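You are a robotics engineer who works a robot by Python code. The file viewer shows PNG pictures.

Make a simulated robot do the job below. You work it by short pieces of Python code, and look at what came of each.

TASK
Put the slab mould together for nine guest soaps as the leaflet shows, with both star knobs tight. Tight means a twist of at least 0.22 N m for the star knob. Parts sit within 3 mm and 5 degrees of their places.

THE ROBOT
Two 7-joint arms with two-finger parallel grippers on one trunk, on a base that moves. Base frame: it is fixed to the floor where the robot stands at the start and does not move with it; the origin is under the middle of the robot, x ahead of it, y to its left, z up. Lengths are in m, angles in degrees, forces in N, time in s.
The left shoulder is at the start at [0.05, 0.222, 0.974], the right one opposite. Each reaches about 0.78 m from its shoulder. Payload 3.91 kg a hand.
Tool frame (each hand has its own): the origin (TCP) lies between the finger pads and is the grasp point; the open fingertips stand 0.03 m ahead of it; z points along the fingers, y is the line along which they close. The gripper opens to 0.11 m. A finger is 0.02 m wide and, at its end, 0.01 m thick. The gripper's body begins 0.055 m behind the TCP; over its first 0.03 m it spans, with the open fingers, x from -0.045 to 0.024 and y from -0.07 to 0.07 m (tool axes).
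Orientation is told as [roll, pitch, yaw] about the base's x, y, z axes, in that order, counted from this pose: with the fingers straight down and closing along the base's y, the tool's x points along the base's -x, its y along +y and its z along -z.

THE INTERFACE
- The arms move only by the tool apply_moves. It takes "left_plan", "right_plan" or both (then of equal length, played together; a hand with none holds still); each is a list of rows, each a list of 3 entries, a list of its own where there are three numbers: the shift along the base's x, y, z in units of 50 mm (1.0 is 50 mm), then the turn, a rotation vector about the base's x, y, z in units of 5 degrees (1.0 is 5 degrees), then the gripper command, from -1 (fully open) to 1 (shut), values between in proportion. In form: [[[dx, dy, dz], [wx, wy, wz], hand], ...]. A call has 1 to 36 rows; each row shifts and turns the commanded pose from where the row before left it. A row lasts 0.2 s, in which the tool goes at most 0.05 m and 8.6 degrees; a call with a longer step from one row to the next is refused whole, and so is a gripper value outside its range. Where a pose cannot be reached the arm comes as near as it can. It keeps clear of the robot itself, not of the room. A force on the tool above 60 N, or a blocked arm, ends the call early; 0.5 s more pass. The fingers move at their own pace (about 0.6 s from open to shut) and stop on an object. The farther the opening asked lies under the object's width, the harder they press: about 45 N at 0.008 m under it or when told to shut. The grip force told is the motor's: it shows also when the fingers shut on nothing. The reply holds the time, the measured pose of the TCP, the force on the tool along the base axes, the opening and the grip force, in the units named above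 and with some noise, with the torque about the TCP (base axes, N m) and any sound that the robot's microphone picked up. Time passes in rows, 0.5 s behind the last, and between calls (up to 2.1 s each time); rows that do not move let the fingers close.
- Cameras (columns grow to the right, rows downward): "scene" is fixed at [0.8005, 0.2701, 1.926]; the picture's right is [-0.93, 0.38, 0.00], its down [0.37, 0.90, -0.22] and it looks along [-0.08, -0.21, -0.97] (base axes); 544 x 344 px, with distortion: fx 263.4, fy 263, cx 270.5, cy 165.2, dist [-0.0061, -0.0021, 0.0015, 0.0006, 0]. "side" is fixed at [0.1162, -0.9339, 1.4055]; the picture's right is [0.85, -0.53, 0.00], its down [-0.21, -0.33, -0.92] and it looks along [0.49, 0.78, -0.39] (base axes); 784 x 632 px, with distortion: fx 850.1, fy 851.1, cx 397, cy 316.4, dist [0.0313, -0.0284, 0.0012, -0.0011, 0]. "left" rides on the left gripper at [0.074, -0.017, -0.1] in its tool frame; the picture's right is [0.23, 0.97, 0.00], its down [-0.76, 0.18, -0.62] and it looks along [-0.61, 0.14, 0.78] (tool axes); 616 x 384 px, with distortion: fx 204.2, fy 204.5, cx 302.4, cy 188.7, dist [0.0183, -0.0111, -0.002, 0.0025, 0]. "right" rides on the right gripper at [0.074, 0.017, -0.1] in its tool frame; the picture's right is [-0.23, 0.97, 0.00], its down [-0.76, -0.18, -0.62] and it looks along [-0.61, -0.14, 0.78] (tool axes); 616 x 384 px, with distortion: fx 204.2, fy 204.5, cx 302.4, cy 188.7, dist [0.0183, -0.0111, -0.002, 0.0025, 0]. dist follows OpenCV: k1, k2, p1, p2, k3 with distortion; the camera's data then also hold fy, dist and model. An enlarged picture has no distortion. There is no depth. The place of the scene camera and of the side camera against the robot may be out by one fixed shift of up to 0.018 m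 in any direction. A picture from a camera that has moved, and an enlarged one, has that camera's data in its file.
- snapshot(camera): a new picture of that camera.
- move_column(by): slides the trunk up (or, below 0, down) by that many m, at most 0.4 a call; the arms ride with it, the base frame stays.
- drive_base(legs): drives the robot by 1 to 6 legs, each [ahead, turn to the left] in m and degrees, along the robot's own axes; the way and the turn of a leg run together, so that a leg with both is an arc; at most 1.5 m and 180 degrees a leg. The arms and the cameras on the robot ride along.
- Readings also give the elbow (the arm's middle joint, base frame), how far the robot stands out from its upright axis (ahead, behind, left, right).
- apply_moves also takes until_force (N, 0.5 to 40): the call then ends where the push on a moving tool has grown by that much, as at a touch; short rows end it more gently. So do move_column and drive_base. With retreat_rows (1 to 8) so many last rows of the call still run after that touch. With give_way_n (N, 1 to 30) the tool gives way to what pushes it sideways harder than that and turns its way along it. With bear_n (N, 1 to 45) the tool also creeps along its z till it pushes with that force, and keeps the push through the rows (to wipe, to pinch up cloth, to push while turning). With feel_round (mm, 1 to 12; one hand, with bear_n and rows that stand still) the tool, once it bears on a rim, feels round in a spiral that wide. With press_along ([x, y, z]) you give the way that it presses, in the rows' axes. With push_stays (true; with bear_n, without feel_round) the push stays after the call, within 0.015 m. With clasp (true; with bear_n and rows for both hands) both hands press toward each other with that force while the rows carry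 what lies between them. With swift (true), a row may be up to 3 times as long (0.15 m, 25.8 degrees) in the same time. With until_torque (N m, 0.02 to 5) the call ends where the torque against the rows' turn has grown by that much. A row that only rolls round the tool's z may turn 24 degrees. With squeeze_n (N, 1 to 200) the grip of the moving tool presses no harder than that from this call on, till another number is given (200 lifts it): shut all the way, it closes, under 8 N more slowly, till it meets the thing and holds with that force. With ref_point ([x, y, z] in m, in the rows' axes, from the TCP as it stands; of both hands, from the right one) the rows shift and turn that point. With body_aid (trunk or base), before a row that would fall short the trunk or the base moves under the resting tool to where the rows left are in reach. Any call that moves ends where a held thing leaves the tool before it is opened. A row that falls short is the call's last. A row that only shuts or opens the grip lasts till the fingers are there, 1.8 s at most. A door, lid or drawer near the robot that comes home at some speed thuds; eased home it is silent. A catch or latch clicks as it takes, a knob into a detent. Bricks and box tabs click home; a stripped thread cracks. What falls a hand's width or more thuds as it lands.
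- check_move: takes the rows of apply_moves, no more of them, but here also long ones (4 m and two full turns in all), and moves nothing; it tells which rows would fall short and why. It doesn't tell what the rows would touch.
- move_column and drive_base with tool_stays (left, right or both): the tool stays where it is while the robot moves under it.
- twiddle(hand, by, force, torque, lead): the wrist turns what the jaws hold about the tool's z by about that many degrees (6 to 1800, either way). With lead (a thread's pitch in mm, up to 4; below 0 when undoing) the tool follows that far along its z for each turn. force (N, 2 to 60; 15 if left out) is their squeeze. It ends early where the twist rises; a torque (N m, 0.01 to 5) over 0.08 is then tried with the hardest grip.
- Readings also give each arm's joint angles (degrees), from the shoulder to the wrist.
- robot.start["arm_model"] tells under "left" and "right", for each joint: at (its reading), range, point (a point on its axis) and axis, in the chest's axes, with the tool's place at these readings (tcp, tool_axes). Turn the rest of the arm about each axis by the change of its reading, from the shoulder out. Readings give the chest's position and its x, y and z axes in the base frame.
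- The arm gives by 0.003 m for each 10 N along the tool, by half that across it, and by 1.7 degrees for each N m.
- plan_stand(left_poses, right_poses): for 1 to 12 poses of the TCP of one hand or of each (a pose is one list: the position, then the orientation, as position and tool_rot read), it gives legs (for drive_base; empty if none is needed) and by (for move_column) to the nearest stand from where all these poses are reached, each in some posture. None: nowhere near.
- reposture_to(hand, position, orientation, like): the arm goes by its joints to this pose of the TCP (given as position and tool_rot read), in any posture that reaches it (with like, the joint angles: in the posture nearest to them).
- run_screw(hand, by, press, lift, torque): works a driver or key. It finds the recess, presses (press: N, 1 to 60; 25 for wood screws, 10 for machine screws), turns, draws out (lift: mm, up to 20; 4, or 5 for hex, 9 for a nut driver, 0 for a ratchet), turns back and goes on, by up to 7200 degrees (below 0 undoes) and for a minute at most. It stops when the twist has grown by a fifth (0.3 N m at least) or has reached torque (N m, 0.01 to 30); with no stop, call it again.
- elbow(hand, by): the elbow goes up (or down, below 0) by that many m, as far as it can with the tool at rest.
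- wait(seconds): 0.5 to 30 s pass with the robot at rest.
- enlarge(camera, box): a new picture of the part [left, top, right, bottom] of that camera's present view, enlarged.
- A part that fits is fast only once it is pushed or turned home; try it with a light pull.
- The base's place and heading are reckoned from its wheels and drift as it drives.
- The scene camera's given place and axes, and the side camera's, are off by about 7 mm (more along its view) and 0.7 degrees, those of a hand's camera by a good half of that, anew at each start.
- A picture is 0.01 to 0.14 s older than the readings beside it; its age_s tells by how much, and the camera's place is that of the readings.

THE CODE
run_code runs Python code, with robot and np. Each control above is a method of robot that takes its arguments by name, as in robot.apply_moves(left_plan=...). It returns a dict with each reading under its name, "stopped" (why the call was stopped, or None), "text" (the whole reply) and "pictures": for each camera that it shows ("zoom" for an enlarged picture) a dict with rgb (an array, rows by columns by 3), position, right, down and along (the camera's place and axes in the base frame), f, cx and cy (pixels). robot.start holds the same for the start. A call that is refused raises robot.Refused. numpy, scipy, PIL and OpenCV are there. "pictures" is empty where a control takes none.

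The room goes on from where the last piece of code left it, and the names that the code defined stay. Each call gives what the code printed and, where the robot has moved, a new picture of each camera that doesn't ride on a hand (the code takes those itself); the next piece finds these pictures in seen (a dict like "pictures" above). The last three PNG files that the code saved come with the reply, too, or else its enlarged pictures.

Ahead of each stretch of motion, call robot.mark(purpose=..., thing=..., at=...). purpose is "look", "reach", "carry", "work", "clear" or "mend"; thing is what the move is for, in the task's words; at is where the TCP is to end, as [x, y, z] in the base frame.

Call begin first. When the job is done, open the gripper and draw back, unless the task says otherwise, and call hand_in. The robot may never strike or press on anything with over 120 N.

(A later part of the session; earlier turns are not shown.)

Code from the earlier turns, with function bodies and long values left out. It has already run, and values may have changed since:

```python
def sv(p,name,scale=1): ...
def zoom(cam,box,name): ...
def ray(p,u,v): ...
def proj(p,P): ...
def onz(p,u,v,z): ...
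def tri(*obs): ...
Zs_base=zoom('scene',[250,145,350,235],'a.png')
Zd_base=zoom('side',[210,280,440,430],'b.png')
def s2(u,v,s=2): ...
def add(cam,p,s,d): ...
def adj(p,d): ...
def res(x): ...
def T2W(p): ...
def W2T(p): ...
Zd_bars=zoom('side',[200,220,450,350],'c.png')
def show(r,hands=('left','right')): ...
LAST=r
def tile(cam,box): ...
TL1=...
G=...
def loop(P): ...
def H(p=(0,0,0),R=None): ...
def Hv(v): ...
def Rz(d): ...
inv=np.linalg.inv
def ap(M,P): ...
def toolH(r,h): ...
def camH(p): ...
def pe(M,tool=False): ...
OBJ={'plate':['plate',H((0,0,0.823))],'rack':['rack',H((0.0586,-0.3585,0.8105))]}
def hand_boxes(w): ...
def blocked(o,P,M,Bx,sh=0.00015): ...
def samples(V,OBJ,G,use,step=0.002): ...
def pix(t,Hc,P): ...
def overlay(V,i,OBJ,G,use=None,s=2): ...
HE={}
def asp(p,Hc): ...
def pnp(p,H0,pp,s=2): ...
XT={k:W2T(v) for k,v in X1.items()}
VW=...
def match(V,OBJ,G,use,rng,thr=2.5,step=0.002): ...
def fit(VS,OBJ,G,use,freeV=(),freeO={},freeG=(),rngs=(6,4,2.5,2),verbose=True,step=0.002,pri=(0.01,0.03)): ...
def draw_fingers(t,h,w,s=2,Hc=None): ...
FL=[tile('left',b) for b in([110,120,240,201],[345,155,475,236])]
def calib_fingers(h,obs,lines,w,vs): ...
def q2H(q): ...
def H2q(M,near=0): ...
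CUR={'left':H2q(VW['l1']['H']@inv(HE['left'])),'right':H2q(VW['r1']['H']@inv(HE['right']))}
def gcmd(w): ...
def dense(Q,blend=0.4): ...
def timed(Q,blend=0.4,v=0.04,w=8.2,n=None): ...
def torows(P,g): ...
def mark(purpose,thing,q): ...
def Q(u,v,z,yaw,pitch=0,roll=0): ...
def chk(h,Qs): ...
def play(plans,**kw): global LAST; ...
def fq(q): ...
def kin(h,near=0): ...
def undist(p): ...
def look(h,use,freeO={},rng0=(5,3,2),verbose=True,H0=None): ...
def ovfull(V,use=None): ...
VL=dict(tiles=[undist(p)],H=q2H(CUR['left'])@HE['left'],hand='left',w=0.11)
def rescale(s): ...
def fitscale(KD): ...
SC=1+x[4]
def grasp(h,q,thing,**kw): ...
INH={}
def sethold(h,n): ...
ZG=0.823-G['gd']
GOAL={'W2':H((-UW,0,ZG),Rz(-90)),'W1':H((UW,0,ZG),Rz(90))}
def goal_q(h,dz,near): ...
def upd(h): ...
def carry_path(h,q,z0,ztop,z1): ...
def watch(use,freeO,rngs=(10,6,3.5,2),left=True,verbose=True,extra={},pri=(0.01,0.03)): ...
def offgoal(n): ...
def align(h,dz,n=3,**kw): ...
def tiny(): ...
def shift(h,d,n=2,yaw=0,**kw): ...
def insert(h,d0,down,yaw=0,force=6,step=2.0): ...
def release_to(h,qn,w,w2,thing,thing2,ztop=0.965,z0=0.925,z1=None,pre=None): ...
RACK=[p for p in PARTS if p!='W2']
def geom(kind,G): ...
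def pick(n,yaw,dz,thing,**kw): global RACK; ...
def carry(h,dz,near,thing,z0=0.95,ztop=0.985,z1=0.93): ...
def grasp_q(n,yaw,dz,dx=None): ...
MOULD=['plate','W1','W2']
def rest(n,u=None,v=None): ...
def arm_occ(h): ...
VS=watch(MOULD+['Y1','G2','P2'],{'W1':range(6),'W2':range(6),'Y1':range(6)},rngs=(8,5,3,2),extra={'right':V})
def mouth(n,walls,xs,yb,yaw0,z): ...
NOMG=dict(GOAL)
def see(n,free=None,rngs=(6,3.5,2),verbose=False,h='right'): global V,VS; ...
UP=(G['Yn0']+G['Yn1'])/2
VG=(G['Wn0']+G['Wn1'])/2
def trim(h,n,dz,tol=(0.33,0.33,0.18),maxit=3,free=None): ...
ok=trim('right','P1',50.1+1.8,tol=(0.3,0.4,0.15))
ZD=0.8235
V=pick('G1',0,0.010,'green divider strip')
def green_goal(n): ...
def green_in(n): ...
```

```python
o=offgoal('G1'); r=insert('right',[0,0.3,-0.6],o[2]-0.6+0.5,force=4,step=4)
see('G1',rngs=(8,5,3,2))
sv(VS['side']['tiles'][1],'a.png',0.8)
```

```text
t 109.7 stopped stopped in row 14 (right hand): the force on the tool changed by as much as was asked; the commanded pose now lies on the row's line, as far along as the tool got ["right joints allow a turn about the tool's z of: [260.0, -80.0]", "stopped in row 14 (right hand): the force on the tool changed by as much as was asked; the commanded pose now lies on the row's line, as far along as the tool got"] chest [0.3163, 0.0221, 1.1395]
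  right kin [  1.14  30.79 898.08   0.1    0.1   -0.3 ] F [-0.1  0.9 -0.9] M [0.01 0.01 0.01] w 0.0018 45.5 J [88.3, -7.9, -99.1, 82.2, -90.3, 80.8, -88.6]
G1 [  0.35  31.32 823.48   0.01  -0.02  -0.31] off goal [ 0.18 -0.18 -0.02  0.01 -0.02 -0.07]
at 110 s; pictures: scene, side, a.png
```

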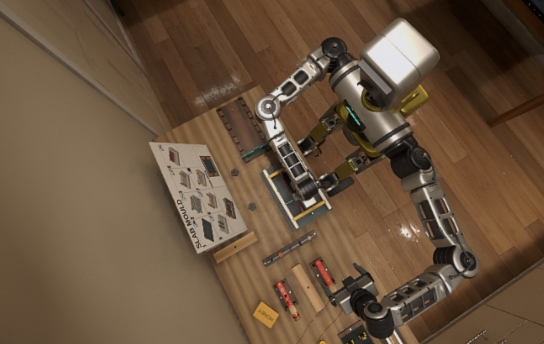

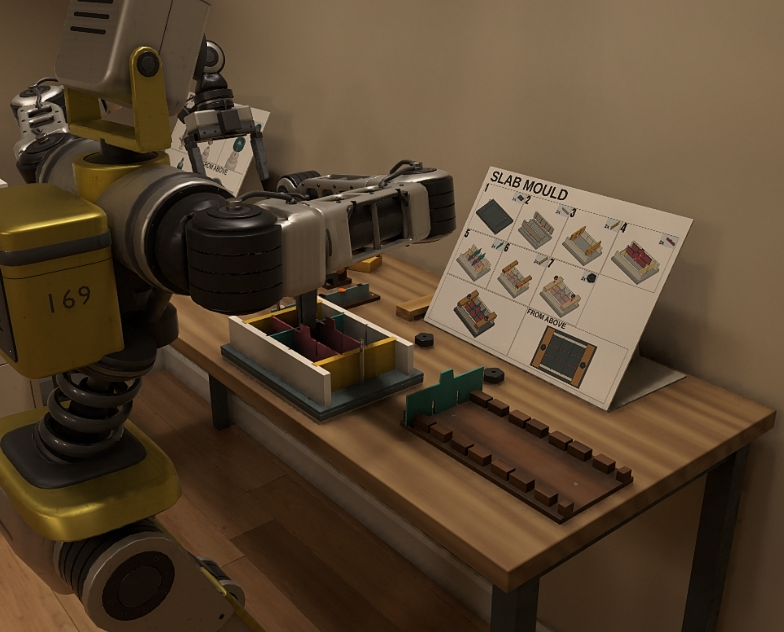

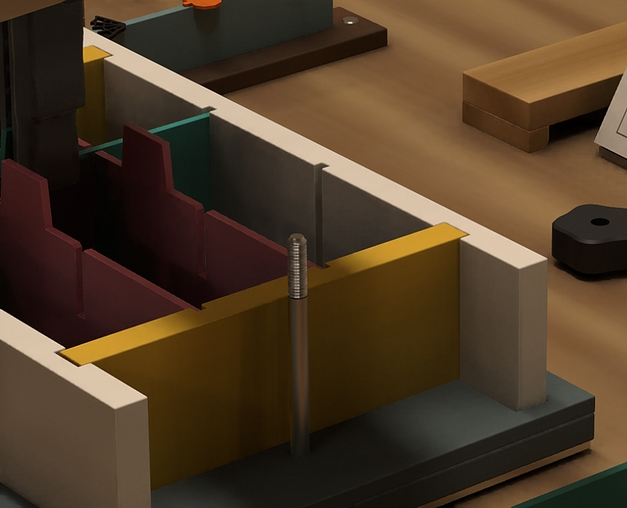

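```python
release_to('right',grasp_q('G2',0,0.042),0.018,0.018,'green divider strip','second green divider strip',z0=0.945,ztop=0.975)
MOULD.append('G1')
V=look('right',RACK+['plate','W1','Y1'])
mouth('G2',['W2','W1'],VG,G['Wt']-G['Wnd'],0,ZD); GOAL['G2'][0,3]+=0.001
grasp('right',grasp_q('G2',0,0.010),'second green divider strip')
M=OBJ['G2'][1]; OBJ['G2'][1]=H([M[0,3],CUR['right'][1],M[2,3]],Rz(pe(M)[5]))
V=look('right',['G2']+MOULD,freeO={'G2':(0,1,3,5)}); sethold('right','G2'); RACK=[]
assert 0.0003<LAST['right_gripper_width']<0.004 and np.linalg.norm(CUR['right'][:3]-kin('right')[:3])<0.004
carry('right',0.0496+0.005,0,'second green divider strip',z0=0.98,ztop=1.005,z1=0.98)
see('G2',free={k:range(6) for k in MOULD[1:]},rngs=(8,5,3,2),verbose=True)
sv(ovfull(V),'a.png',0.8)
```

```text
t 110.2 stopped None ["right joints allow a turn about the tool's z of: [260.0, -80.0]"] chest [0.3163, 0.0221, 1.1395]
  right kin [  0.09  30.53 897.48   0.1    0.1   -0.3 ] F [ 0.5 -0.1  0.2] M [-0.02  0.01  0.01] w 0.0178 0.0 J [88.3, -7.7, -99.1, 82.5, -90.4, 80.8, -88.5]
t 113.3 stopped None ["right joints allow a turn about the tool's z of: [280.0, -60.0]"] chest [0.3163, 0.0222, 1.139]
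  right kin [  60.21 -232.3   914.88    0.      0.2    -0.3 ] F [-0.4 -0.6  1.3] M [0.   0.02 0.02] w 0.0178 0.0 J [91.1, 40.0, -98.9, 107.9, -91.5, 81.9, -111.0]
c G2:219/0.29 plate:333/0.54 W1:283/0.15 Y1:73/0.42
vis [  60.28 -232.36  914.97    0.22   -0.26   -0.2 ] minus expected [ 1.14  0.65 -1.22  0.22 -0.26  0.04]
mouth G2 [ -0.16 -31.41 823.5    0.     0.    -0.24] play 1.67
t 115.0 stopped None ["right joints allow a turn about the tool's z of: [280.0, -60.0]"] chest [0.3163, 0.0223, 1.139]
  right kin [  58.47 -233.98  884.08    0.      0.2    -0.2 ] F [ 0.2  3.2 -0.5] M [ 0.1   0.01 -0.01] w 0.002 45.1 J [87.8, 39.7, -100.7, 107.2, -95.0, 79.1, -110.7]
c G2:114/0.30 plate:208/0.28 W1:169/0.24 Y1:69/0.28 P2:7/1.87
vis [  57.46 -233.32  884.32   -0.      0.05   -0.21] minus expected [-1.68 -0.31  0.13 -0.    0.05  0.03]
G2 [  58.62 -233.56  810.49    0.2     0.     -0.4 ] in hand [  1.23  -0.23 -73.83   0.21  -0.05  -0.18]
to [ -0.33 -30.91 951.93  -0.21   0.05  -0.05]
14 every row is in reach
t 118.2 stopped None ["right joints allow a turn about the tool's z of: [260.0, -80.0]"] chest [0.3166, 0.0224, 1.1397]
  right kin [ -0.51 -32.16 952.38  -0.2    0.4   -0.1 ] F [ 1.  -0.7  0.1] M [ 0.01  0.01 -0.01] w 0.002 44.6 J [94.8, 4.6, -95.2, 96.6, -85.4, 84.9, -87.4]
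side plate:754/0.15 W1:323/0.26 W2:530/0.13 Y1:306/0.08 Y2:191/0.16 P2:144/0.22 P1:270/0.22 G1:68/0.14 G2:570/0.16
scene plate:324/0.74 W1:318/0.39 W2:173/0.13 Y1:34/0.08 Y2:68/0.49 P2:67/0.30 P1:103/0.19 G1:61/0.35 G2:88/0.20
left plate:598/0.10 W1:387/0.15 W2:271/0.08 Y1:8/0.58 Y2:232/0.12 P2:104/0.07 P1:171/0.05 G1:141/0.25 G2:98/0.15
right plate:322/0.16 W1:247/0.05 W2:144/0.18 Y1:205/0.08 Y2:178/0.11 P2:241/0.11 P1:294/0.13 G1:209/0.17 G2:141/0.31
W1 [ 76.94  -0.6  817.65  -0.39  -0.03  90.03] off goal [ 0.45 -0.6   0.19  0.03 -0.39  0.03]
W2 [-77.14   0.24 817.52  -0.17   0.02 -89.95] off goal [-0.64  0.24  0.06  0.02  0.17  0.05]
Y1 [  0.14 -98.72 817.44   0.42   0.01  -0.09] off goal [ 0.14  0.25 -0.02  0.42  0.01 -0.09]
Y2 [ -0.02  98.74 817.42   0.3    0.01 179.98] off goal [-0.02 -0.24 -0.04 -0.3  -0.01 -0.02]
P2 [ 24.42  -0.67 823.6   -0.25  -0.06  90.07] off goal [ 0.43 -0.67  0.1   0.06 -0.25  0.07]
P1 [-23.4   -0.12 823.55   0.13   0.05 -89.91] off goal [ 0.59 -0.12  0.05  0.05 -0.13  0.09]
G1 [  0.2   31.22 823.49  -0.05  -0.01  -0.23] off goal [ 0.03 -0.27 -0.01 -0.05 -0.01  0.01]
G2 [  0.3  -32.18 877.58  -0.34   0.02  -0.22] off goal [-0.54 -0.77 54.08 -0.34  0.02  0.02]
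at 118 s; pictures: scene, side, a.png
```

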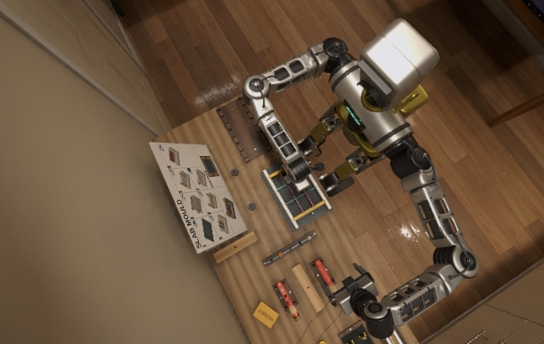

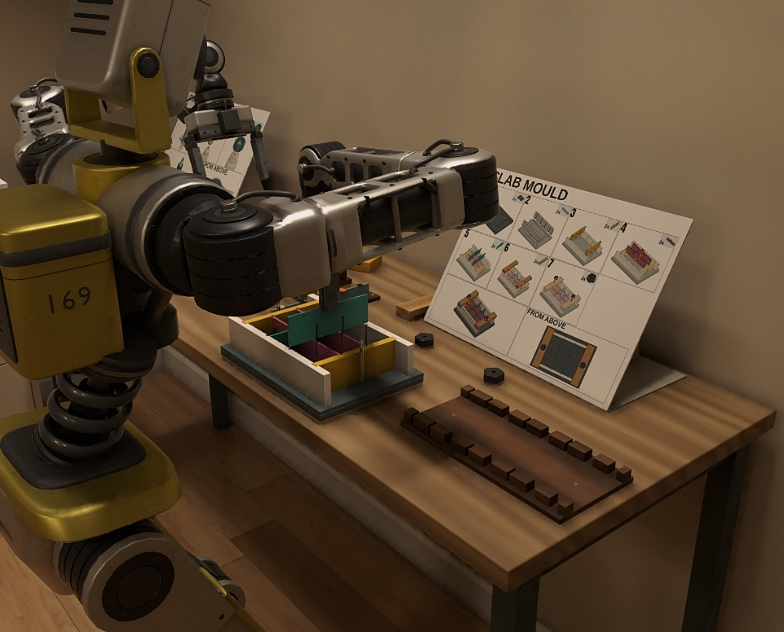

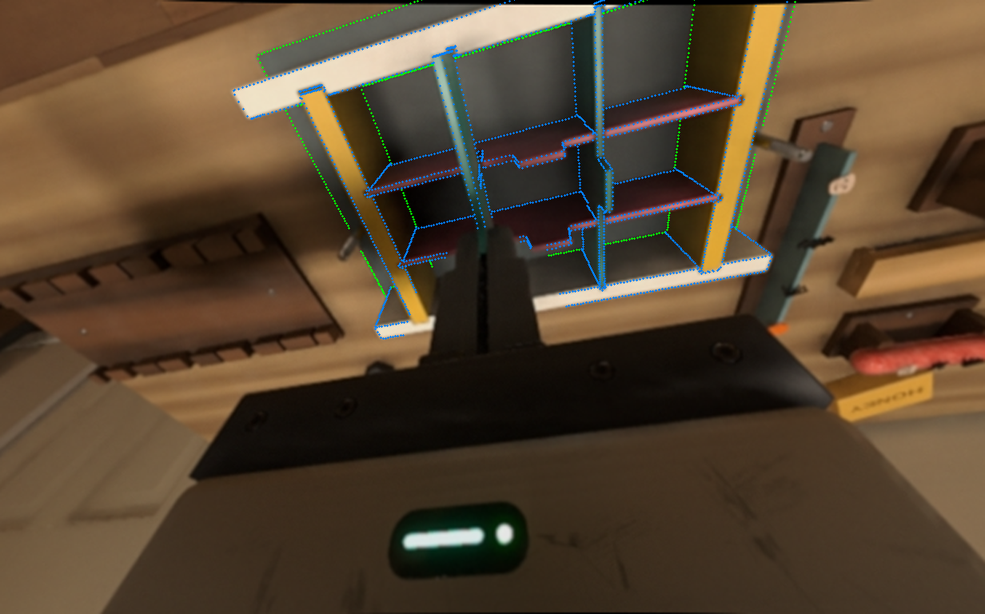

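```python
green_goal('G2')
ok=trim('right','G2',49.6+1.8,tol=(0.5,0.35,0.22),maxit=2); print(ok)
if ok:
    o=offgoal('G2'); r=insert('right',[0,0,-1],o[2]-1+0.4,force=4,step=4)
    see('G2',rngs=(8,5,3,2))
sv(VS['side']['tiles'][1],'a.png',0.8)
```

```text
mouth G2 [ -0.18 -31.61 823.5    0.     0.    -0.33] play 1.79
slots [  0.4297 -31.8284 847.5762] goal [  0.12 -31.67 823.5    0.     0.    -0.33]
t 118.9 stopped None ["right joints allow a turn about the tool's z of: [260.0, -80.0]"] chest [0.3166, 0.0224, 1.1397]
  right kin [  0.25 -30.24 949.78  -0.2    0.4   -0.1 ] F [-0.8 -0.7 -0.7] M [-0.   -0.02  0.02] w 0.002 44.9 J [94.6, 4.6, -95.4, 96.6, -85.7, 84.7, -87.3]
G2 [  0.28 -32.14 875.62  -0.32  -0.01  -0.22] off goal [ 0.16 -0.47 52.12 -0.32 -0.01  0.11]
t 119.6 stopped None ["right joints allow a turn about the tool's z of: [260.0, -80.0]"] chest [0.3166, 0.0225, 1.1397]
  right kin [ -0.87 -29.59 950.08  -0.2    0.4   -0.2 ] F [-0.1  0.2  0.5] M [-0.02  0.03  0.01] w 0.002 44.8 J [94.5, 4.3, -95.5, 96.4, -85.8, 84.6, -87.3]
G2 [ -0.05 -30.6  874.57  -0.33  -0.02  -0.21] off goal [-0.17  1.07 51.07 -0.33 -0.02  0.12]
False
at 120 s; pictures: scene, side, a.png
```

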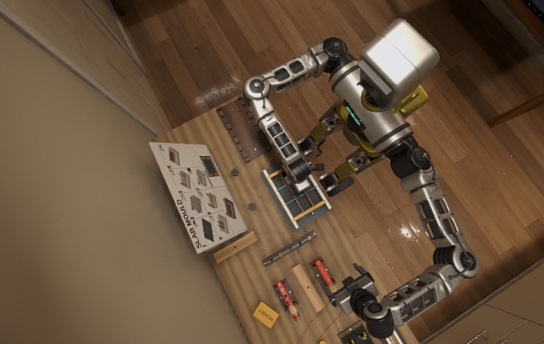

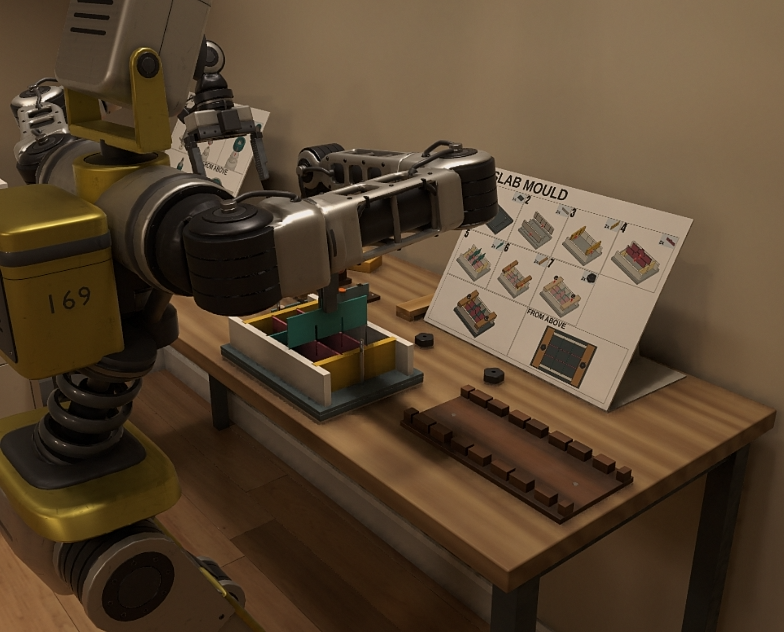

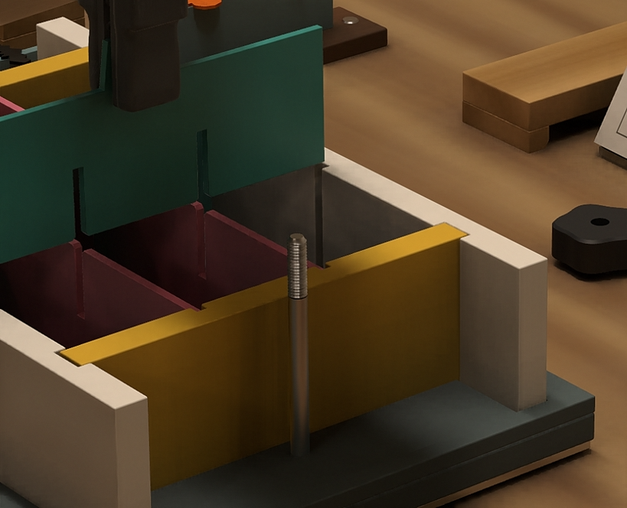

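```python
shift('right',[0,-0.8,-0.2],n=2); see('G2'); o=offgoal('G2')
if abs(o[1])<0.5 and abs(o[0])<0.6:
    r=insert('right',[0,-o[1]*0.4,-0.6],o[2]-0.6+0.4,force=4,step=4)
    see('G2',rngs=(8,5,3,2))
sv(VS['side']['tiles'][1],'a.png',0.8)
```

```text
t 120.1 stopped None ["right joints allow a turn about the tool's z of: [260.0, -80.0]"] chest [0.3166, 0.0223, 1.1397]
  right kin [  0.12 -31.23 948.98  -0.2    0.4   -0.2 ] F [ 0.1 -0.8 -0.4] M [-0.02  0.    0.  ] w 0.002 44.8 J [94.5, 4.6, -95.5, 96.6, -85.7, 84.6, -87.3]
G2 [  0.31 -32.01 875.23  -0.31  -0.02  -0.24] off goal [ 0.19 -0.34 51.73 -0.31 -0.02  0.09]
t 123.3 stopped None ["right joints allow a turn about the tool's z of: [260.0, -80.0]"] chest [0.3164, 0.0223, 1.1398]
  right kin [  0.07 -30.82 898.48  -0.2    0.4   -0.2 ] F [-0.5  0.2  2.9] M [-0.07  0.11 -0.02] w 0.002 45.0 J [89.5, 3.8, -100.1, 95.3, -91.1, 80.2, -87.3]
G2 [  0.85 -31.81 823.54  -0.27   0.02  -0.16] off goal [ 0.72 -0.14  0.04 -0.27  0.02  0.16]
at 123 s; pictures: scene, side, a.png
```

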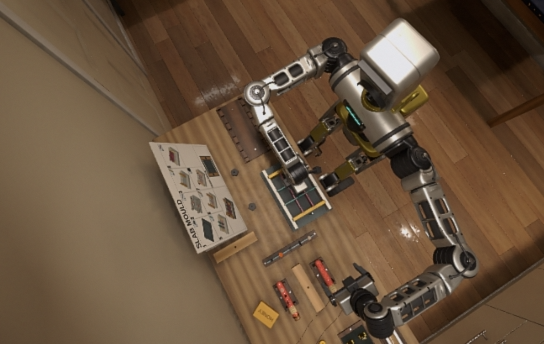

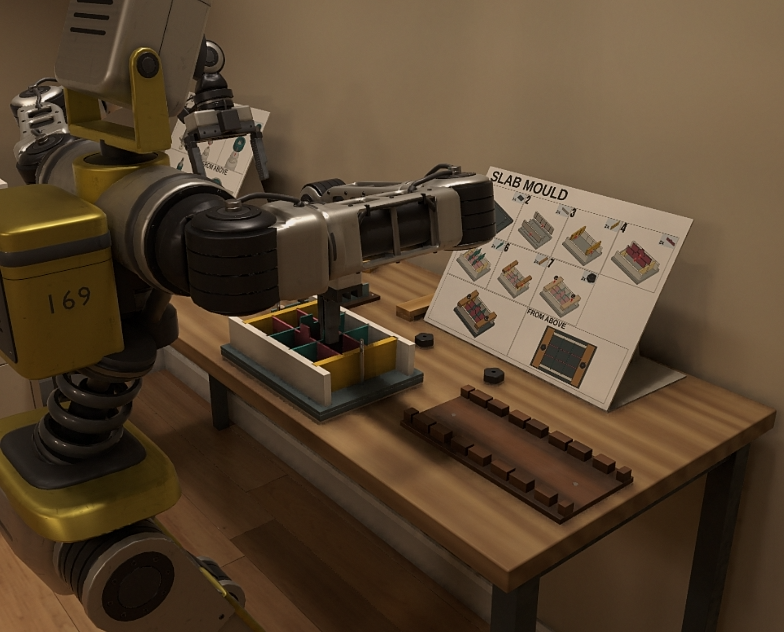

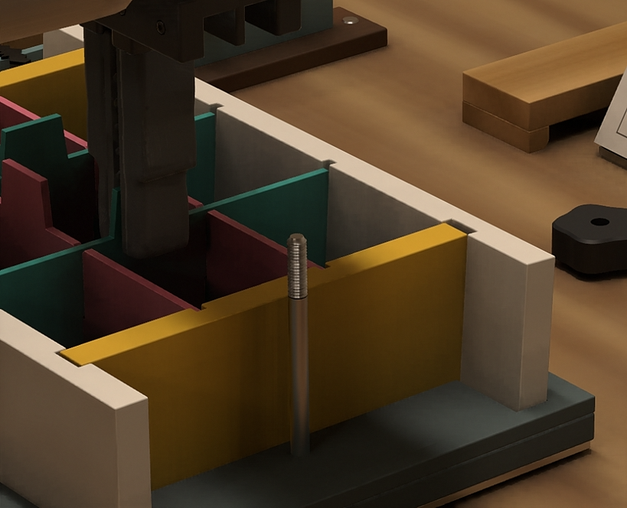

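```python
OBJ['W1'][1]=OBJ['W1'][1]@H((0,-0.006,0))@Hv([0,0,0,np.radians(2.3),0,0])@H((0,0.006,0))
see('G2',free={k:range(6) for k in MOULD[1:]},rngs=(8,5,3,2),verbose=True)
sv(tile('side',[340,305,430,378]),'a.png'); sv(VS['left']['tiles'][0],'b.png',1.5)
```

```text
side plate:754/0.16 W1:342/0.15 W2:545/0.13 Y1:304/0.08 Y2:196/0.11 P2:139/0.12 P1:477/0.16 G1:171/0.06 G2:268/0.06
scene plate:240/0.63 W1:18/0.66 W2:189/0.12 Y1:30/0.09 Y2:74/0.47 P2:66/0.36 P1:96/0.21 G1:44/0.35 G2:84/0.20
left plate:405/0.07 W1:346/0.10 W2:366/0.07 Y1:104/0.28 Y2:242/0.15 P2:87/0.10 P1:215/0.08 G1:146/0.23 G2:90/0.18
right plate:244/0.21 W1:18/0.06 W2:151/0.16 Y1:175/0.16 Y2:150/0.17 P2:152/0.14 P1:347/0.11 G1:298/0.18 G2:99/0.28
W1 [ 76.64  -0.49 817.73   3.38  -0.    90.05] off goal [ 0.15 -0.49  0.27  0.    3.38  0.05]
W2 [-77.08   0.   817.51  -0.13   0.02 -89.96] off goal [-0.59  0.    0.05  0.02  0.13  0.04]
Y1 [  0.21 -98.69 817.44   0.45   0.01  -0.1 ] off goal [ 0.21  0.28 -0.02  0.45  0.01 -0.1 ]
Y2 [ -0.03  98.81 817.43   0.18   0.   179.93] off goal [-0.03 -0.17 -0.02 -0.18 -0.   -0.07]
P2 [ 24.66  -0.31 823.58  -0.15   0.    90.07] off goal [ 0.68 -0.31  0.08 -0.   -0.15  0.07]
P1 [-23.4   -0.1  823.55   0.07   0.02 -89.93] off goal [ 0.58 -0.1   0.05  0.02 -0.07  0.07]
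G1 [  0.16  31.22 823.51  -0.06  -0.01  -0.24] off goal [-0.02 -0.27  0.01 -0.06 -0.01 -0.  ]
G2 [  0.88 -31.79 823.53  -0.28   0.02  -0.17] off goal [ 0.75 -0.13  0.03 -0.28  0.02  0.16]
at 123 s; pictures: a.png, b.png
```

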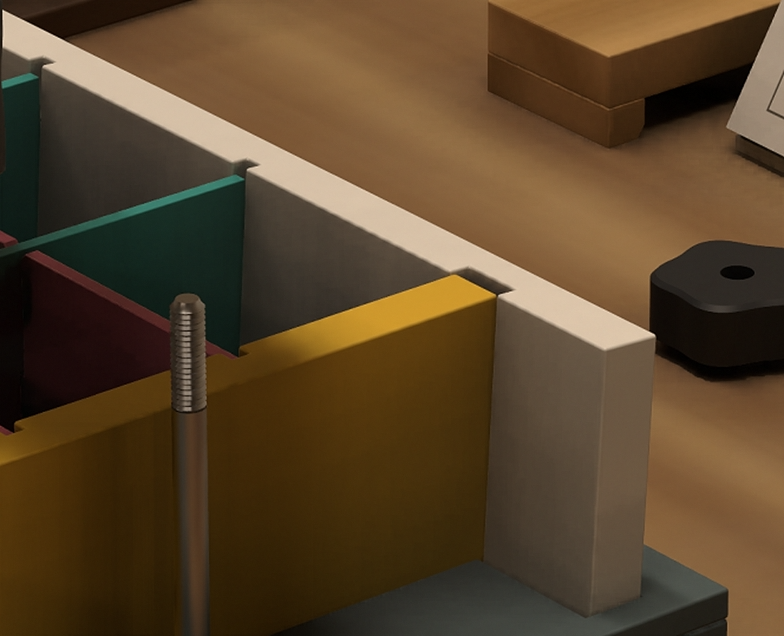

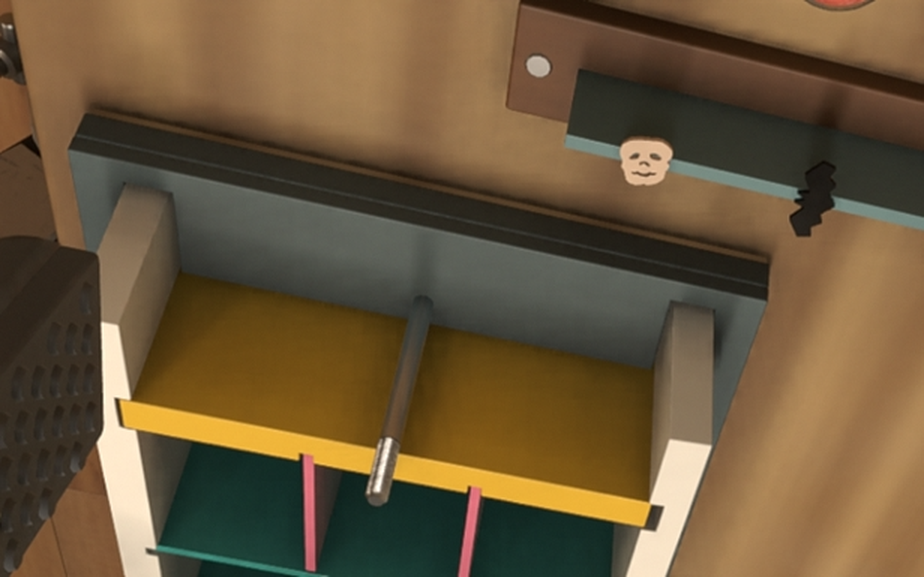

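```python
mark('carry','second green divider strip',CUR['right'])
shift('right',[-1.1,0,1.0],n=2)
OBJ['W1'][1]=H((0.0768,-0.0005,ZG+0.0001),Rz(90.04))
see('G2',free={k:range(6) for k in('W1','W2')},rngs=(8,5,3,2),verbose=True)
sv(tile('side',[340,305,430,378]),'a.png',0.7)
```

```text
t 124.0 stopped None ["right joints allow a turn about the tool's z of: [260.0, -80.0]"] chest [0.3167, 0.0224, 1.1397]
  right kin [ -0.14 -30.9  898.08  -0.3    0.4   -0.3 ] F [ 0.9 -0.7  0.2] M [-0.04  0.01 -0.02] w 0.002 44.7 J [89.5, 3.8, -100.1, 95.4, -91.1, 80.2, -87.1]
side plate:753/0.16 W1:336/0.14 W2:550/0.13 Y1:293/0.08 Y2:194/0.11 P2:146/0.13 P1:480/0.17 G1:170/0.06 G2:250/0.06
scene plate:240/0.62 W1:317/0.36 W2:191/0.13 Y1:27/0.09 Y2:70/0.48 P2:66/0.34 P1:96/0.21 G1:45/0.34 G2:78/0.20
left plate:547/0.10 W1:406/0.19 W2:366/0.08 Y1:94/0.27 Y2:230/0.15 P2:86/0.08 P1:211/0.06 G1:144/0.27 G2:87/0.17
right plate:241/0.19 W1:18/1.38 W2:112/0.32 Y1:178/0.14 Y2:153/0.18 P2:151/0.14 P1:344/0.13 G1:308/0.18 G2:94/0.20
W1 [ 76.54  -0.94 817.63  -0.26   0.04  90.02] off goal [ 0.05 -0.94  0.17 -0.04 -0.26  0.02]
W2 [-77.16  -0.02 817.51  -0.2    0.02 -89.96] off goal [-0.66 -0.02  0.06  0.02  0.2   0.04]
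G2 [  0.27 -31.6  823.53  -0.36  -0.01  -0.2 ] off goal [ 0.15  0.06  0.03 -0.36 -0.01  0.13]
at 124 s; pictures: scene, side, a.png
```

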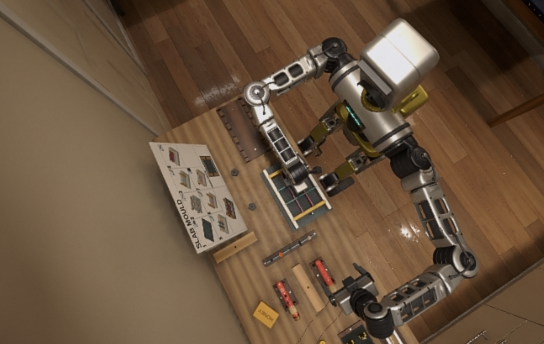

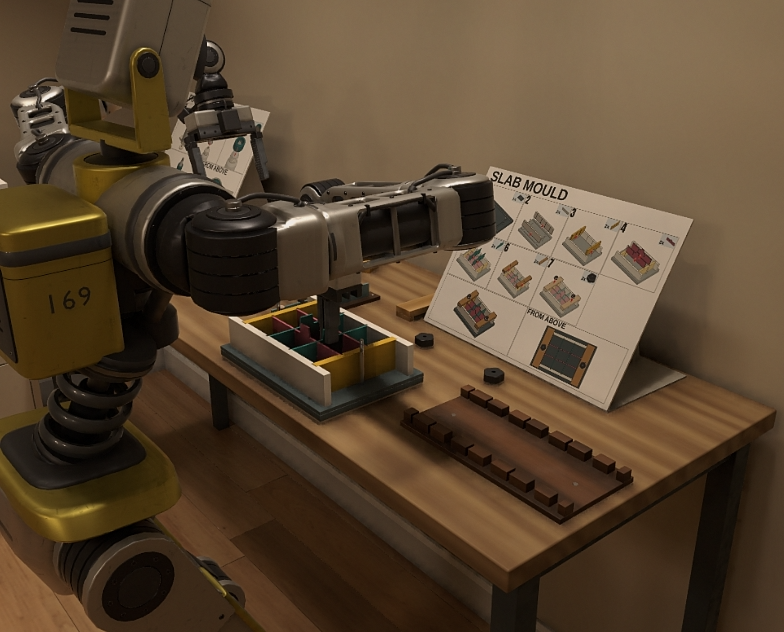

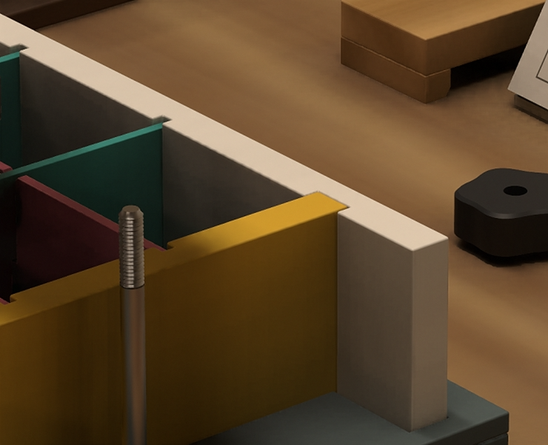

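```python
ZT=0.8045
OBJ['B1']=['B',H((0.3275*SC,0.0755*SC,0.8235-G['Bh']),Rz(0))]; OBJ['B2']=['B',H((0.1522*SC,0.3502*SC,0.8235-G['Bh']),Rz(-88.9))]
occ=arm_occ('right')
JB={'scene':dict(tiles=[tile('scene',[195,220,285,277]),tile('scene',[265,258,355,315])],H=VW['scene']['H']),
 'left':dict(tiles=[tile('left',b) for b in([320,0,480,100],[340,140,470,221])],H=VL['H'],hand='left',w=0.11),
 'l1':dict(VW['l1'],tiles=TL1[6:8]+[FL[1]],OBJ=OBJ),'side':dict(tiles=[tile('side',[340,270,470,376]),Zd_bars],H=VW['side']['H'])}
fit(JB,OBJ,G,['B1','B2'],freeO={'B1':(0,1,2,5),'B2':(0,1,2,5)},rngs=(7,4))
fit(JB,OBJ,G,['B1','B2'],freeO={'B1':(0,1,2,5),'B2':(0,1,2,5)},freeG=['BL','Bw','Bh','Bl','Bi'],rngs=(6,4,2.5,2))
print(pe(OBJ['B1'][1]),pe(OBJ['B2'][1]),{k:round(float(v)*1000,2) for k,v in G.items() if k[0]=='B'})
sv(overlay(JB['side'],0,OBJ,G,['B1'],s=1.5),'a.png');sv(overlay(JB['left'],0,OBJ,G,['B2'],s=1.5),'b.png');sv(overlay(JB['left'],1,OBJ,G,['B1'],s=1.5),'c.png')
Pl1=asp(TL1[6],VW['l1']['H'])
print('leaf BL',onz(Pl1,*s2(484,338),0.806))
print('studL',tri((asp(TL1[5],VW['l1']['H']),*s2(706,268)),(asp(Zs_base,VW['scene']['H']),*s2(638,525)),(asp(Zd_base,VW['side']['H']),231,115.5)))
print('studR',tri((asp(TL1[0],VW['l1']['H']),*s2(1020,486)),(asp(Zs_base,VW['scene']['H']),*s2(412,147)),(asp(Zd_base,VW['side']['H']),515.5,264)))
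```

```text
scene B1:194/1.09 B2:145/0.13
left B1:224/0.35 B2:180/0.69
l1 B1:102/0.27 B2:319/0.27
side B1:321/0.60 B2:285/0.53
scene B1:195/0.34 B2:140/0.71
left B1:222/0.08 B2:182/0.13
l1 B1:101/0.49 B2:321/0.28
side B1:312/0.53 B2:272/0.26
[332.07  76.44 811.46   0.     0.    -0.21] [154.2  354.41 811.74   0.     0.   -88.79] {'BL': 93.53, 'Bw': 19.79, 'Bh': 11.72, 'Bl': 9.02, 'Bi': 83.69}
leaf BL [0.2584 0.0412 0.806 ]
studL (array([-0.0002,  0.1139,  0.8963]), [0.0005977170780974675, 0.0005950472278664869, 0.00045203964052939987])
studR (array([-0.0002, -0.114 ,  0.8975]), [0.00018038734750751745, 0.00018678824624923063, 0.00010311713298544915])
at 124 s; pictures: a.png, b.png, c.png
```

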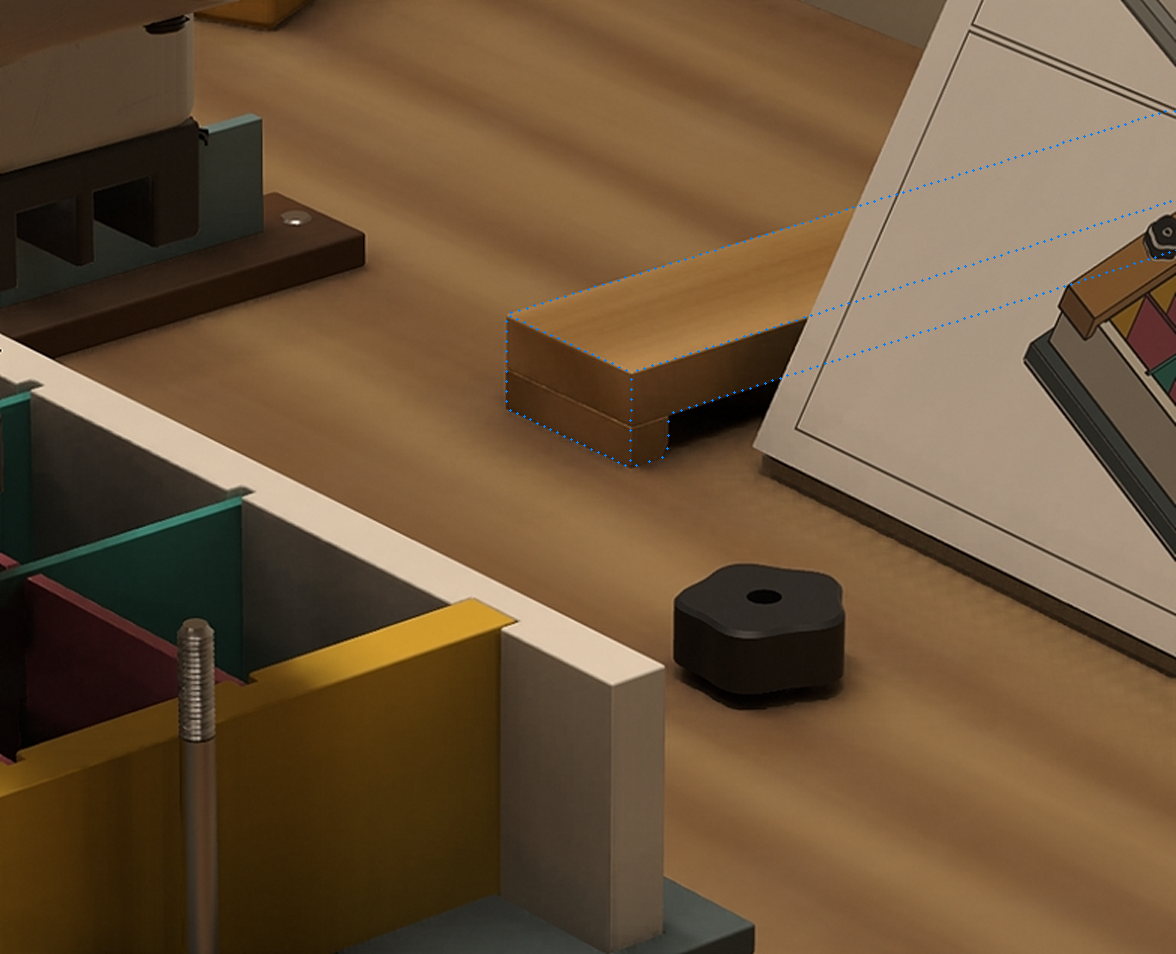

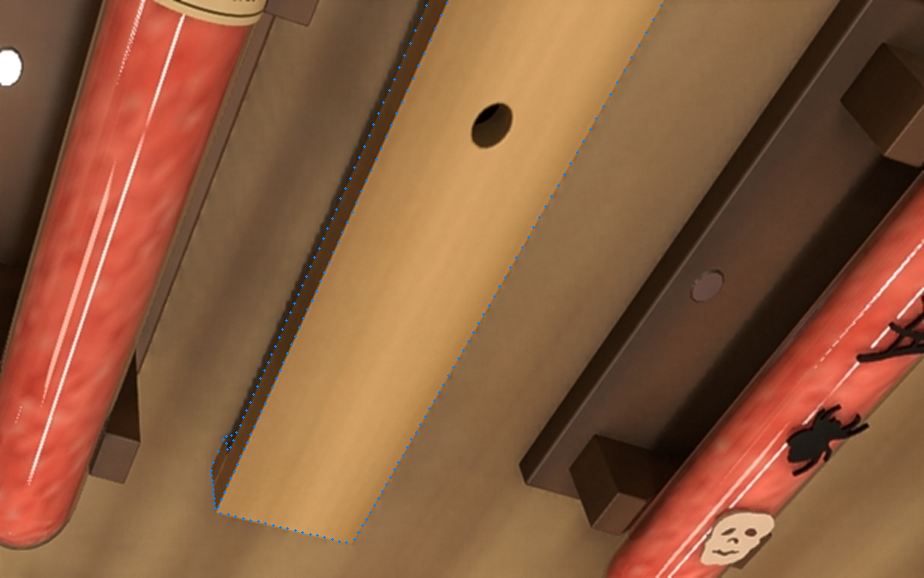

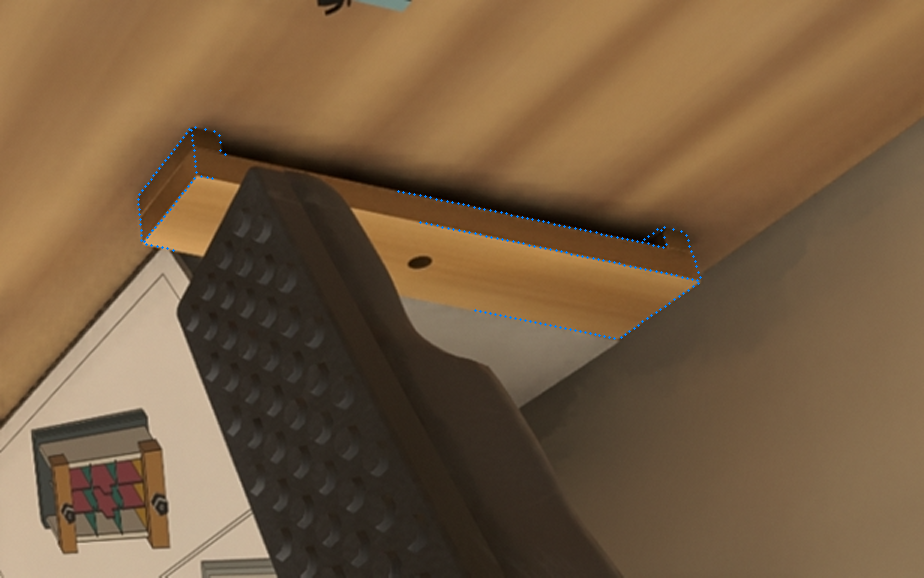

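```python
G['sh']=0.0742; G['sv']=0.114
MOULD.append('G2'); INH.pop('right')
mark('clear','second green divider strip',CUR['right'])
play({'right':(np.array([CUR['right']]*2),gcmd(0.018))})
CUR['left']=H2q(VL['H']@inv(HE['left']),-90)
c=OBJ['B2'][1][:3,3]; ql=Q(c[0],c[1],0.885,pe(OBJ['B2'][1])[5]); qr=Q(0.035,-0.31,0.99,0)
a=CUR['right'].copy(); a[2]=0.99
Pr=timed([CUR['right'],a,qr],blend=[(0.45,0.25)],v=0.035)
Pl=timed([CUR['left'],ql+[0,0,.08,0,0,0],ql],blend=[(0.4,0.6)],v=0.03,n=len(Pr)-1)
t=robot.check_move(left_plan=torows(Pl,0))['text']; print(t); assert 'every' in t
mark('reach','clamp bar',ql)
play({'right':(Pr,[gcmd(0.018)]*4+[gcmd(0.05)]),'left':(Pl,gcmd(0.054))})
sv(robot.snapshot(camera='left')['pictures']['left'],'a.png',1.6); sv(robot.snapshot(camera='right')['pictures']['right'],'b.png',1.6)
```

```text
t 124.6 stopped None ["right joints allow a turn about the tool's z of: [260.0, -80.0]"] chest [0.3166, 0.0224, 1.1397]
  right kin [ -0.23 -30.78 898.08  -0.3    0.4   -0.3 ] F [ 0.5 -0.7 -0.1] M [ 0.01 -0.01  0.  ] w 0.0178 0.1 J [89.5, 3.8, -100.1, 95.4, -91.1, 80.2, -87.1]
every row is in reach
t 127.6 stopped None ["left joints allow a turn about the tool's z of: [90.0, -250.0]", "right joints allow a turn about the tool's z of: [290.0, -50.0]"] chest [0.318, 0.0214, 1.1397]
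  right kin [  34.34 -310.94  991.58    0.1     0.2     0.2 ] F [0.8 0.1 0.2] M [-0.01 -0.01  0.  ] w 0.0499 0.1 J [97.9, 56.5, -92.2, 116.6, -83.9, 92.0, -119.3]
  left kin [154.32 351.65 886.58   0.1   -0.2  -88.7 ] F [-0.9 -0.1  0.2] M [-0.04 -0.02  0.  ] w 0.054 0.0 J [90.6, 55.0, -106.0, 62.5, 97.8, -76.2, -83.1]
at 128 s; pictures: scene, side, a.png, b.png
```

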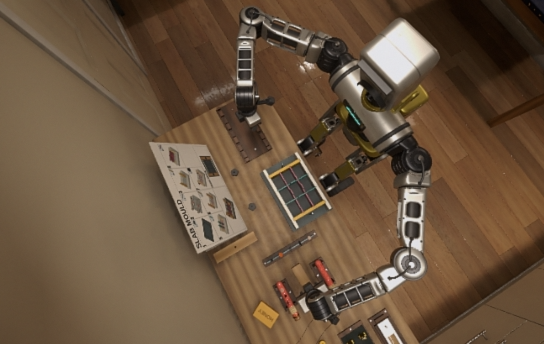

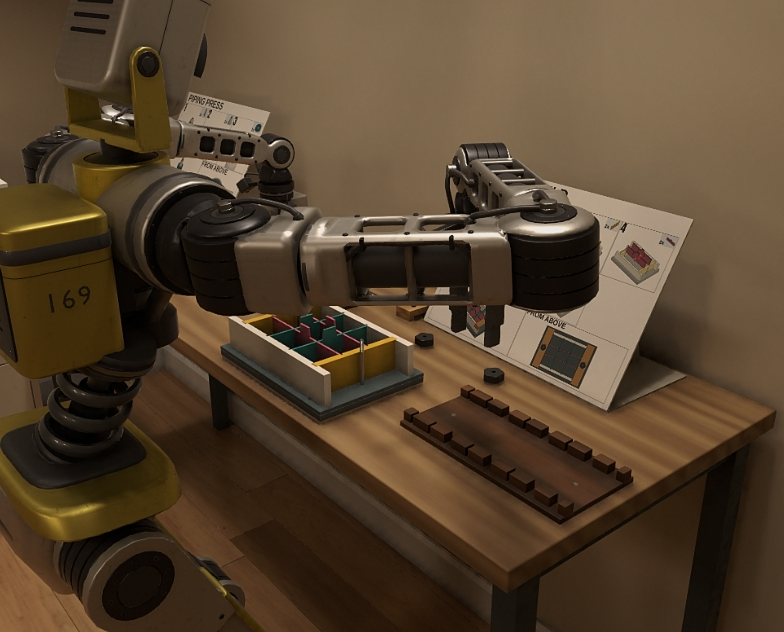

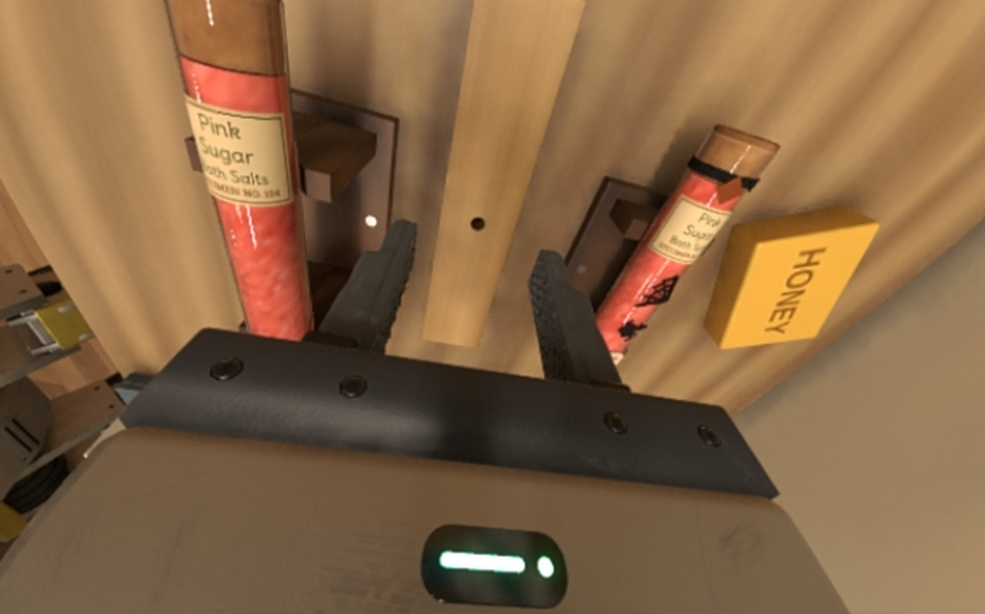

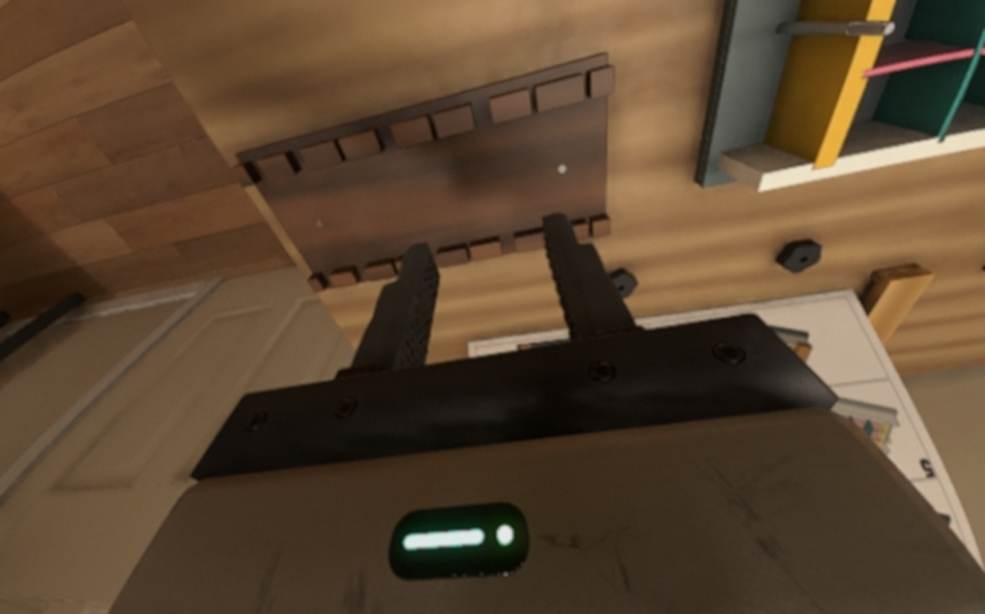

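```python
G['Br']=0.004
geom1=geom
def ring(r,z,n=12,c=(0,0)):
    r=r/np.cos(np.pi/n); return loop([(c[0]+r*np.cos(a),c[1]+r*np.sin(a),z) for a in np.arange(n)*2*np.pi/n])
def geom(kind,G):
    E,B=geom1(kind,G)
    if kind=='B': E=np.concatenate([E,np.array(ring(G['Br'],G['Bh']))])
    return E,B
p=robot.snapshot(camera='left')['pictures']['left']
CUR['left']=kin('left',-90)
def sc(n): return np.array([0,0,0.823])+(XT[n]-[0,0,0.823])*SC
M=OBJ['B2'][1]
Hc=pnp(p,q2H(CUR['left'])@HE['left'],[(sc('t1s'),(371,220)),(sc('t2s'),(581,269)),(ap(M,[0,0,G['Bh']]),(478,224)),(ap(M,[G['BL'],-G['Bw'],G['Bh']]),(422,340)),(ap(M,[G['BL'],G['Bw'],G['Bh']]),(477,347))],1.6)
print(fq(H2q(Hc@inv(HE['left']),-90)))
V=dict(tiles=[tile('left',b) for b in([220,0,426,128],[200,110,406,238])],H=q2H(CUR['left'])@HE['left'],hand='left',w=0.054)
B2o=OBJ['B2'][1].copy()
fit({'c':V},OBJ,G,['B2'],freeO={'B2':(0,1,2,5)},rngs=(12,8,4,2)); print(pe(OBJ['B2'][1]),pe(B2o))
fit({'c':V},OBJ,G,['B2'],freeO={'B2':(0,1,2,4,5)},freeG=['Br'],rngs=(3,2)); print(pe(OBJ['B2'][1]),G['Br'])
P=asp(p,V['H']); Pp=asp(JB['left']['tiles'][0],VL['H'])
print('post top corner',onz(P,*s2(330,178,1.6),0.88))
T=asp(p,HE['left'])
for uv in((203,328),(724,406),(118,415),(779,495)):
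    o,d=ray(T,*s2(*uv,1.6)); print('rail',o+d*(0.024-o[0])/d[0])
sv(overlay(V,1,OBJ,G,['B2'],s=1.5),'a.png')
```

```text
pnp rms 2.270019873171325
[ 197.19  291.31  923.44  -31.2    39.01 -103.86]
c B2:220/0.09
[154.45 351.35 812.03   0.     0.   -88.57] [154.2  354.41 811.74   0.     0.   -88.79]
c B2:220/0.09
[154.45 351.31 812.03   0.     0.03 -88.57] 0.003844008100455962
post top corner [0.0997 0.3811 0.88  ]
rail [ 0.024  -0.0545 -0.0558]
rail [ 0.024   0.0529 -0.0555]
rail [ 0.024  -0.0546 -0.0734]
rail [ 0.024   0.0521 -0.0742]
at 128 s; pictures: a.png
```

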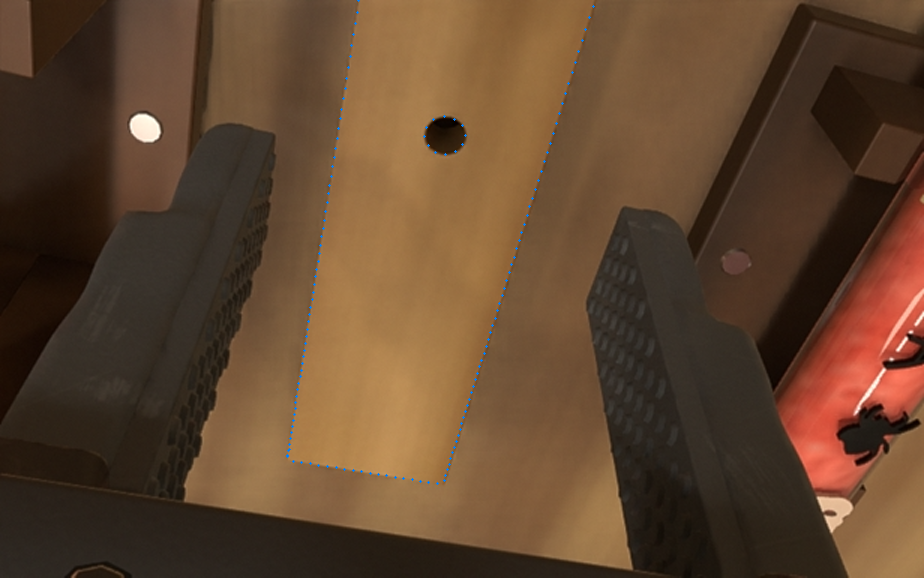

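```python
c=OBJ['B2'][1][:3,3]
grasp('left',Q(c[0],c[1],c[2]+G['Bh']+0.020,pe(OBJ['B2'][1])[5]),'clamp bar')
def inhand(h,n,free=(0,1,2,5)):
    V=dict(tiles=[tile(h,b) for b in([220,0,426,128],[200,110,406,238])],H=q2H(CUR[h])@HE[h],hand=h,w=LAST[h+'_gripper_width'])
    fit({'c':V},OBJ,G,[n],freeO={n:free},rngs=(12,8,4,2)); sethold(h,n); return V
V=inhand('left','B2')
assert 0.036<LAST['left_gripper_width']<0.041
ZB=ZG+0.0556
GOAL['B2']=H((0,G['sv'],ZB)); GOAL['B1']=H((0,-G['sv'],ZB))
carry('left',0.029,0,'clamp bar',z0=0.95,ztop=0.985,z1=0.955)
sv(robot.snapshot(camera='left')['pictures']['left'],'a.png',1.6)
```

```text
t 129.9 stopped None ["left joints allow a turn about the tool's z of: [80.0, -260.0]"] chest [0.3179, 0.0215, 1.1397]
  left kin [155.29 351.32 844.98  -0.    -0.1  -88.6 ] F [-1.1  0.   0.2] M [-0.01  0.01  0.01] w 0.0396 45.2 J [84.9, 52.9, -105.4, 59.2, 97.6, -71.6, -84.0]
c B2:111/0.19
B2 [154.06 353.21 811.89   0.     0.03 -88.42] in hand [ -1.91  -0.34 -31.86   0.     0.03   0.15]
to [  1.9  114.34 933.91   0.    -0.03  -0.15]
18 every row is in reach
t 133.7 stopped None ["left joints allow a turn about the tool's z of: [230.0, -100.0]"] chest [0.3175, 0.0213, 1.1386]
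  left kin [  0.96 115.28 935.28   0.3    0.1   -0.2 ] F [ 0.2 -0.  -1.1] M [0.   0.01 0.01] w 0.0396 45.0 J [103.2, 55.6, -109.5, 123.4, 91.4, -79.0, 65.4]
at 134 s; pictures: scene, side, a.png
```

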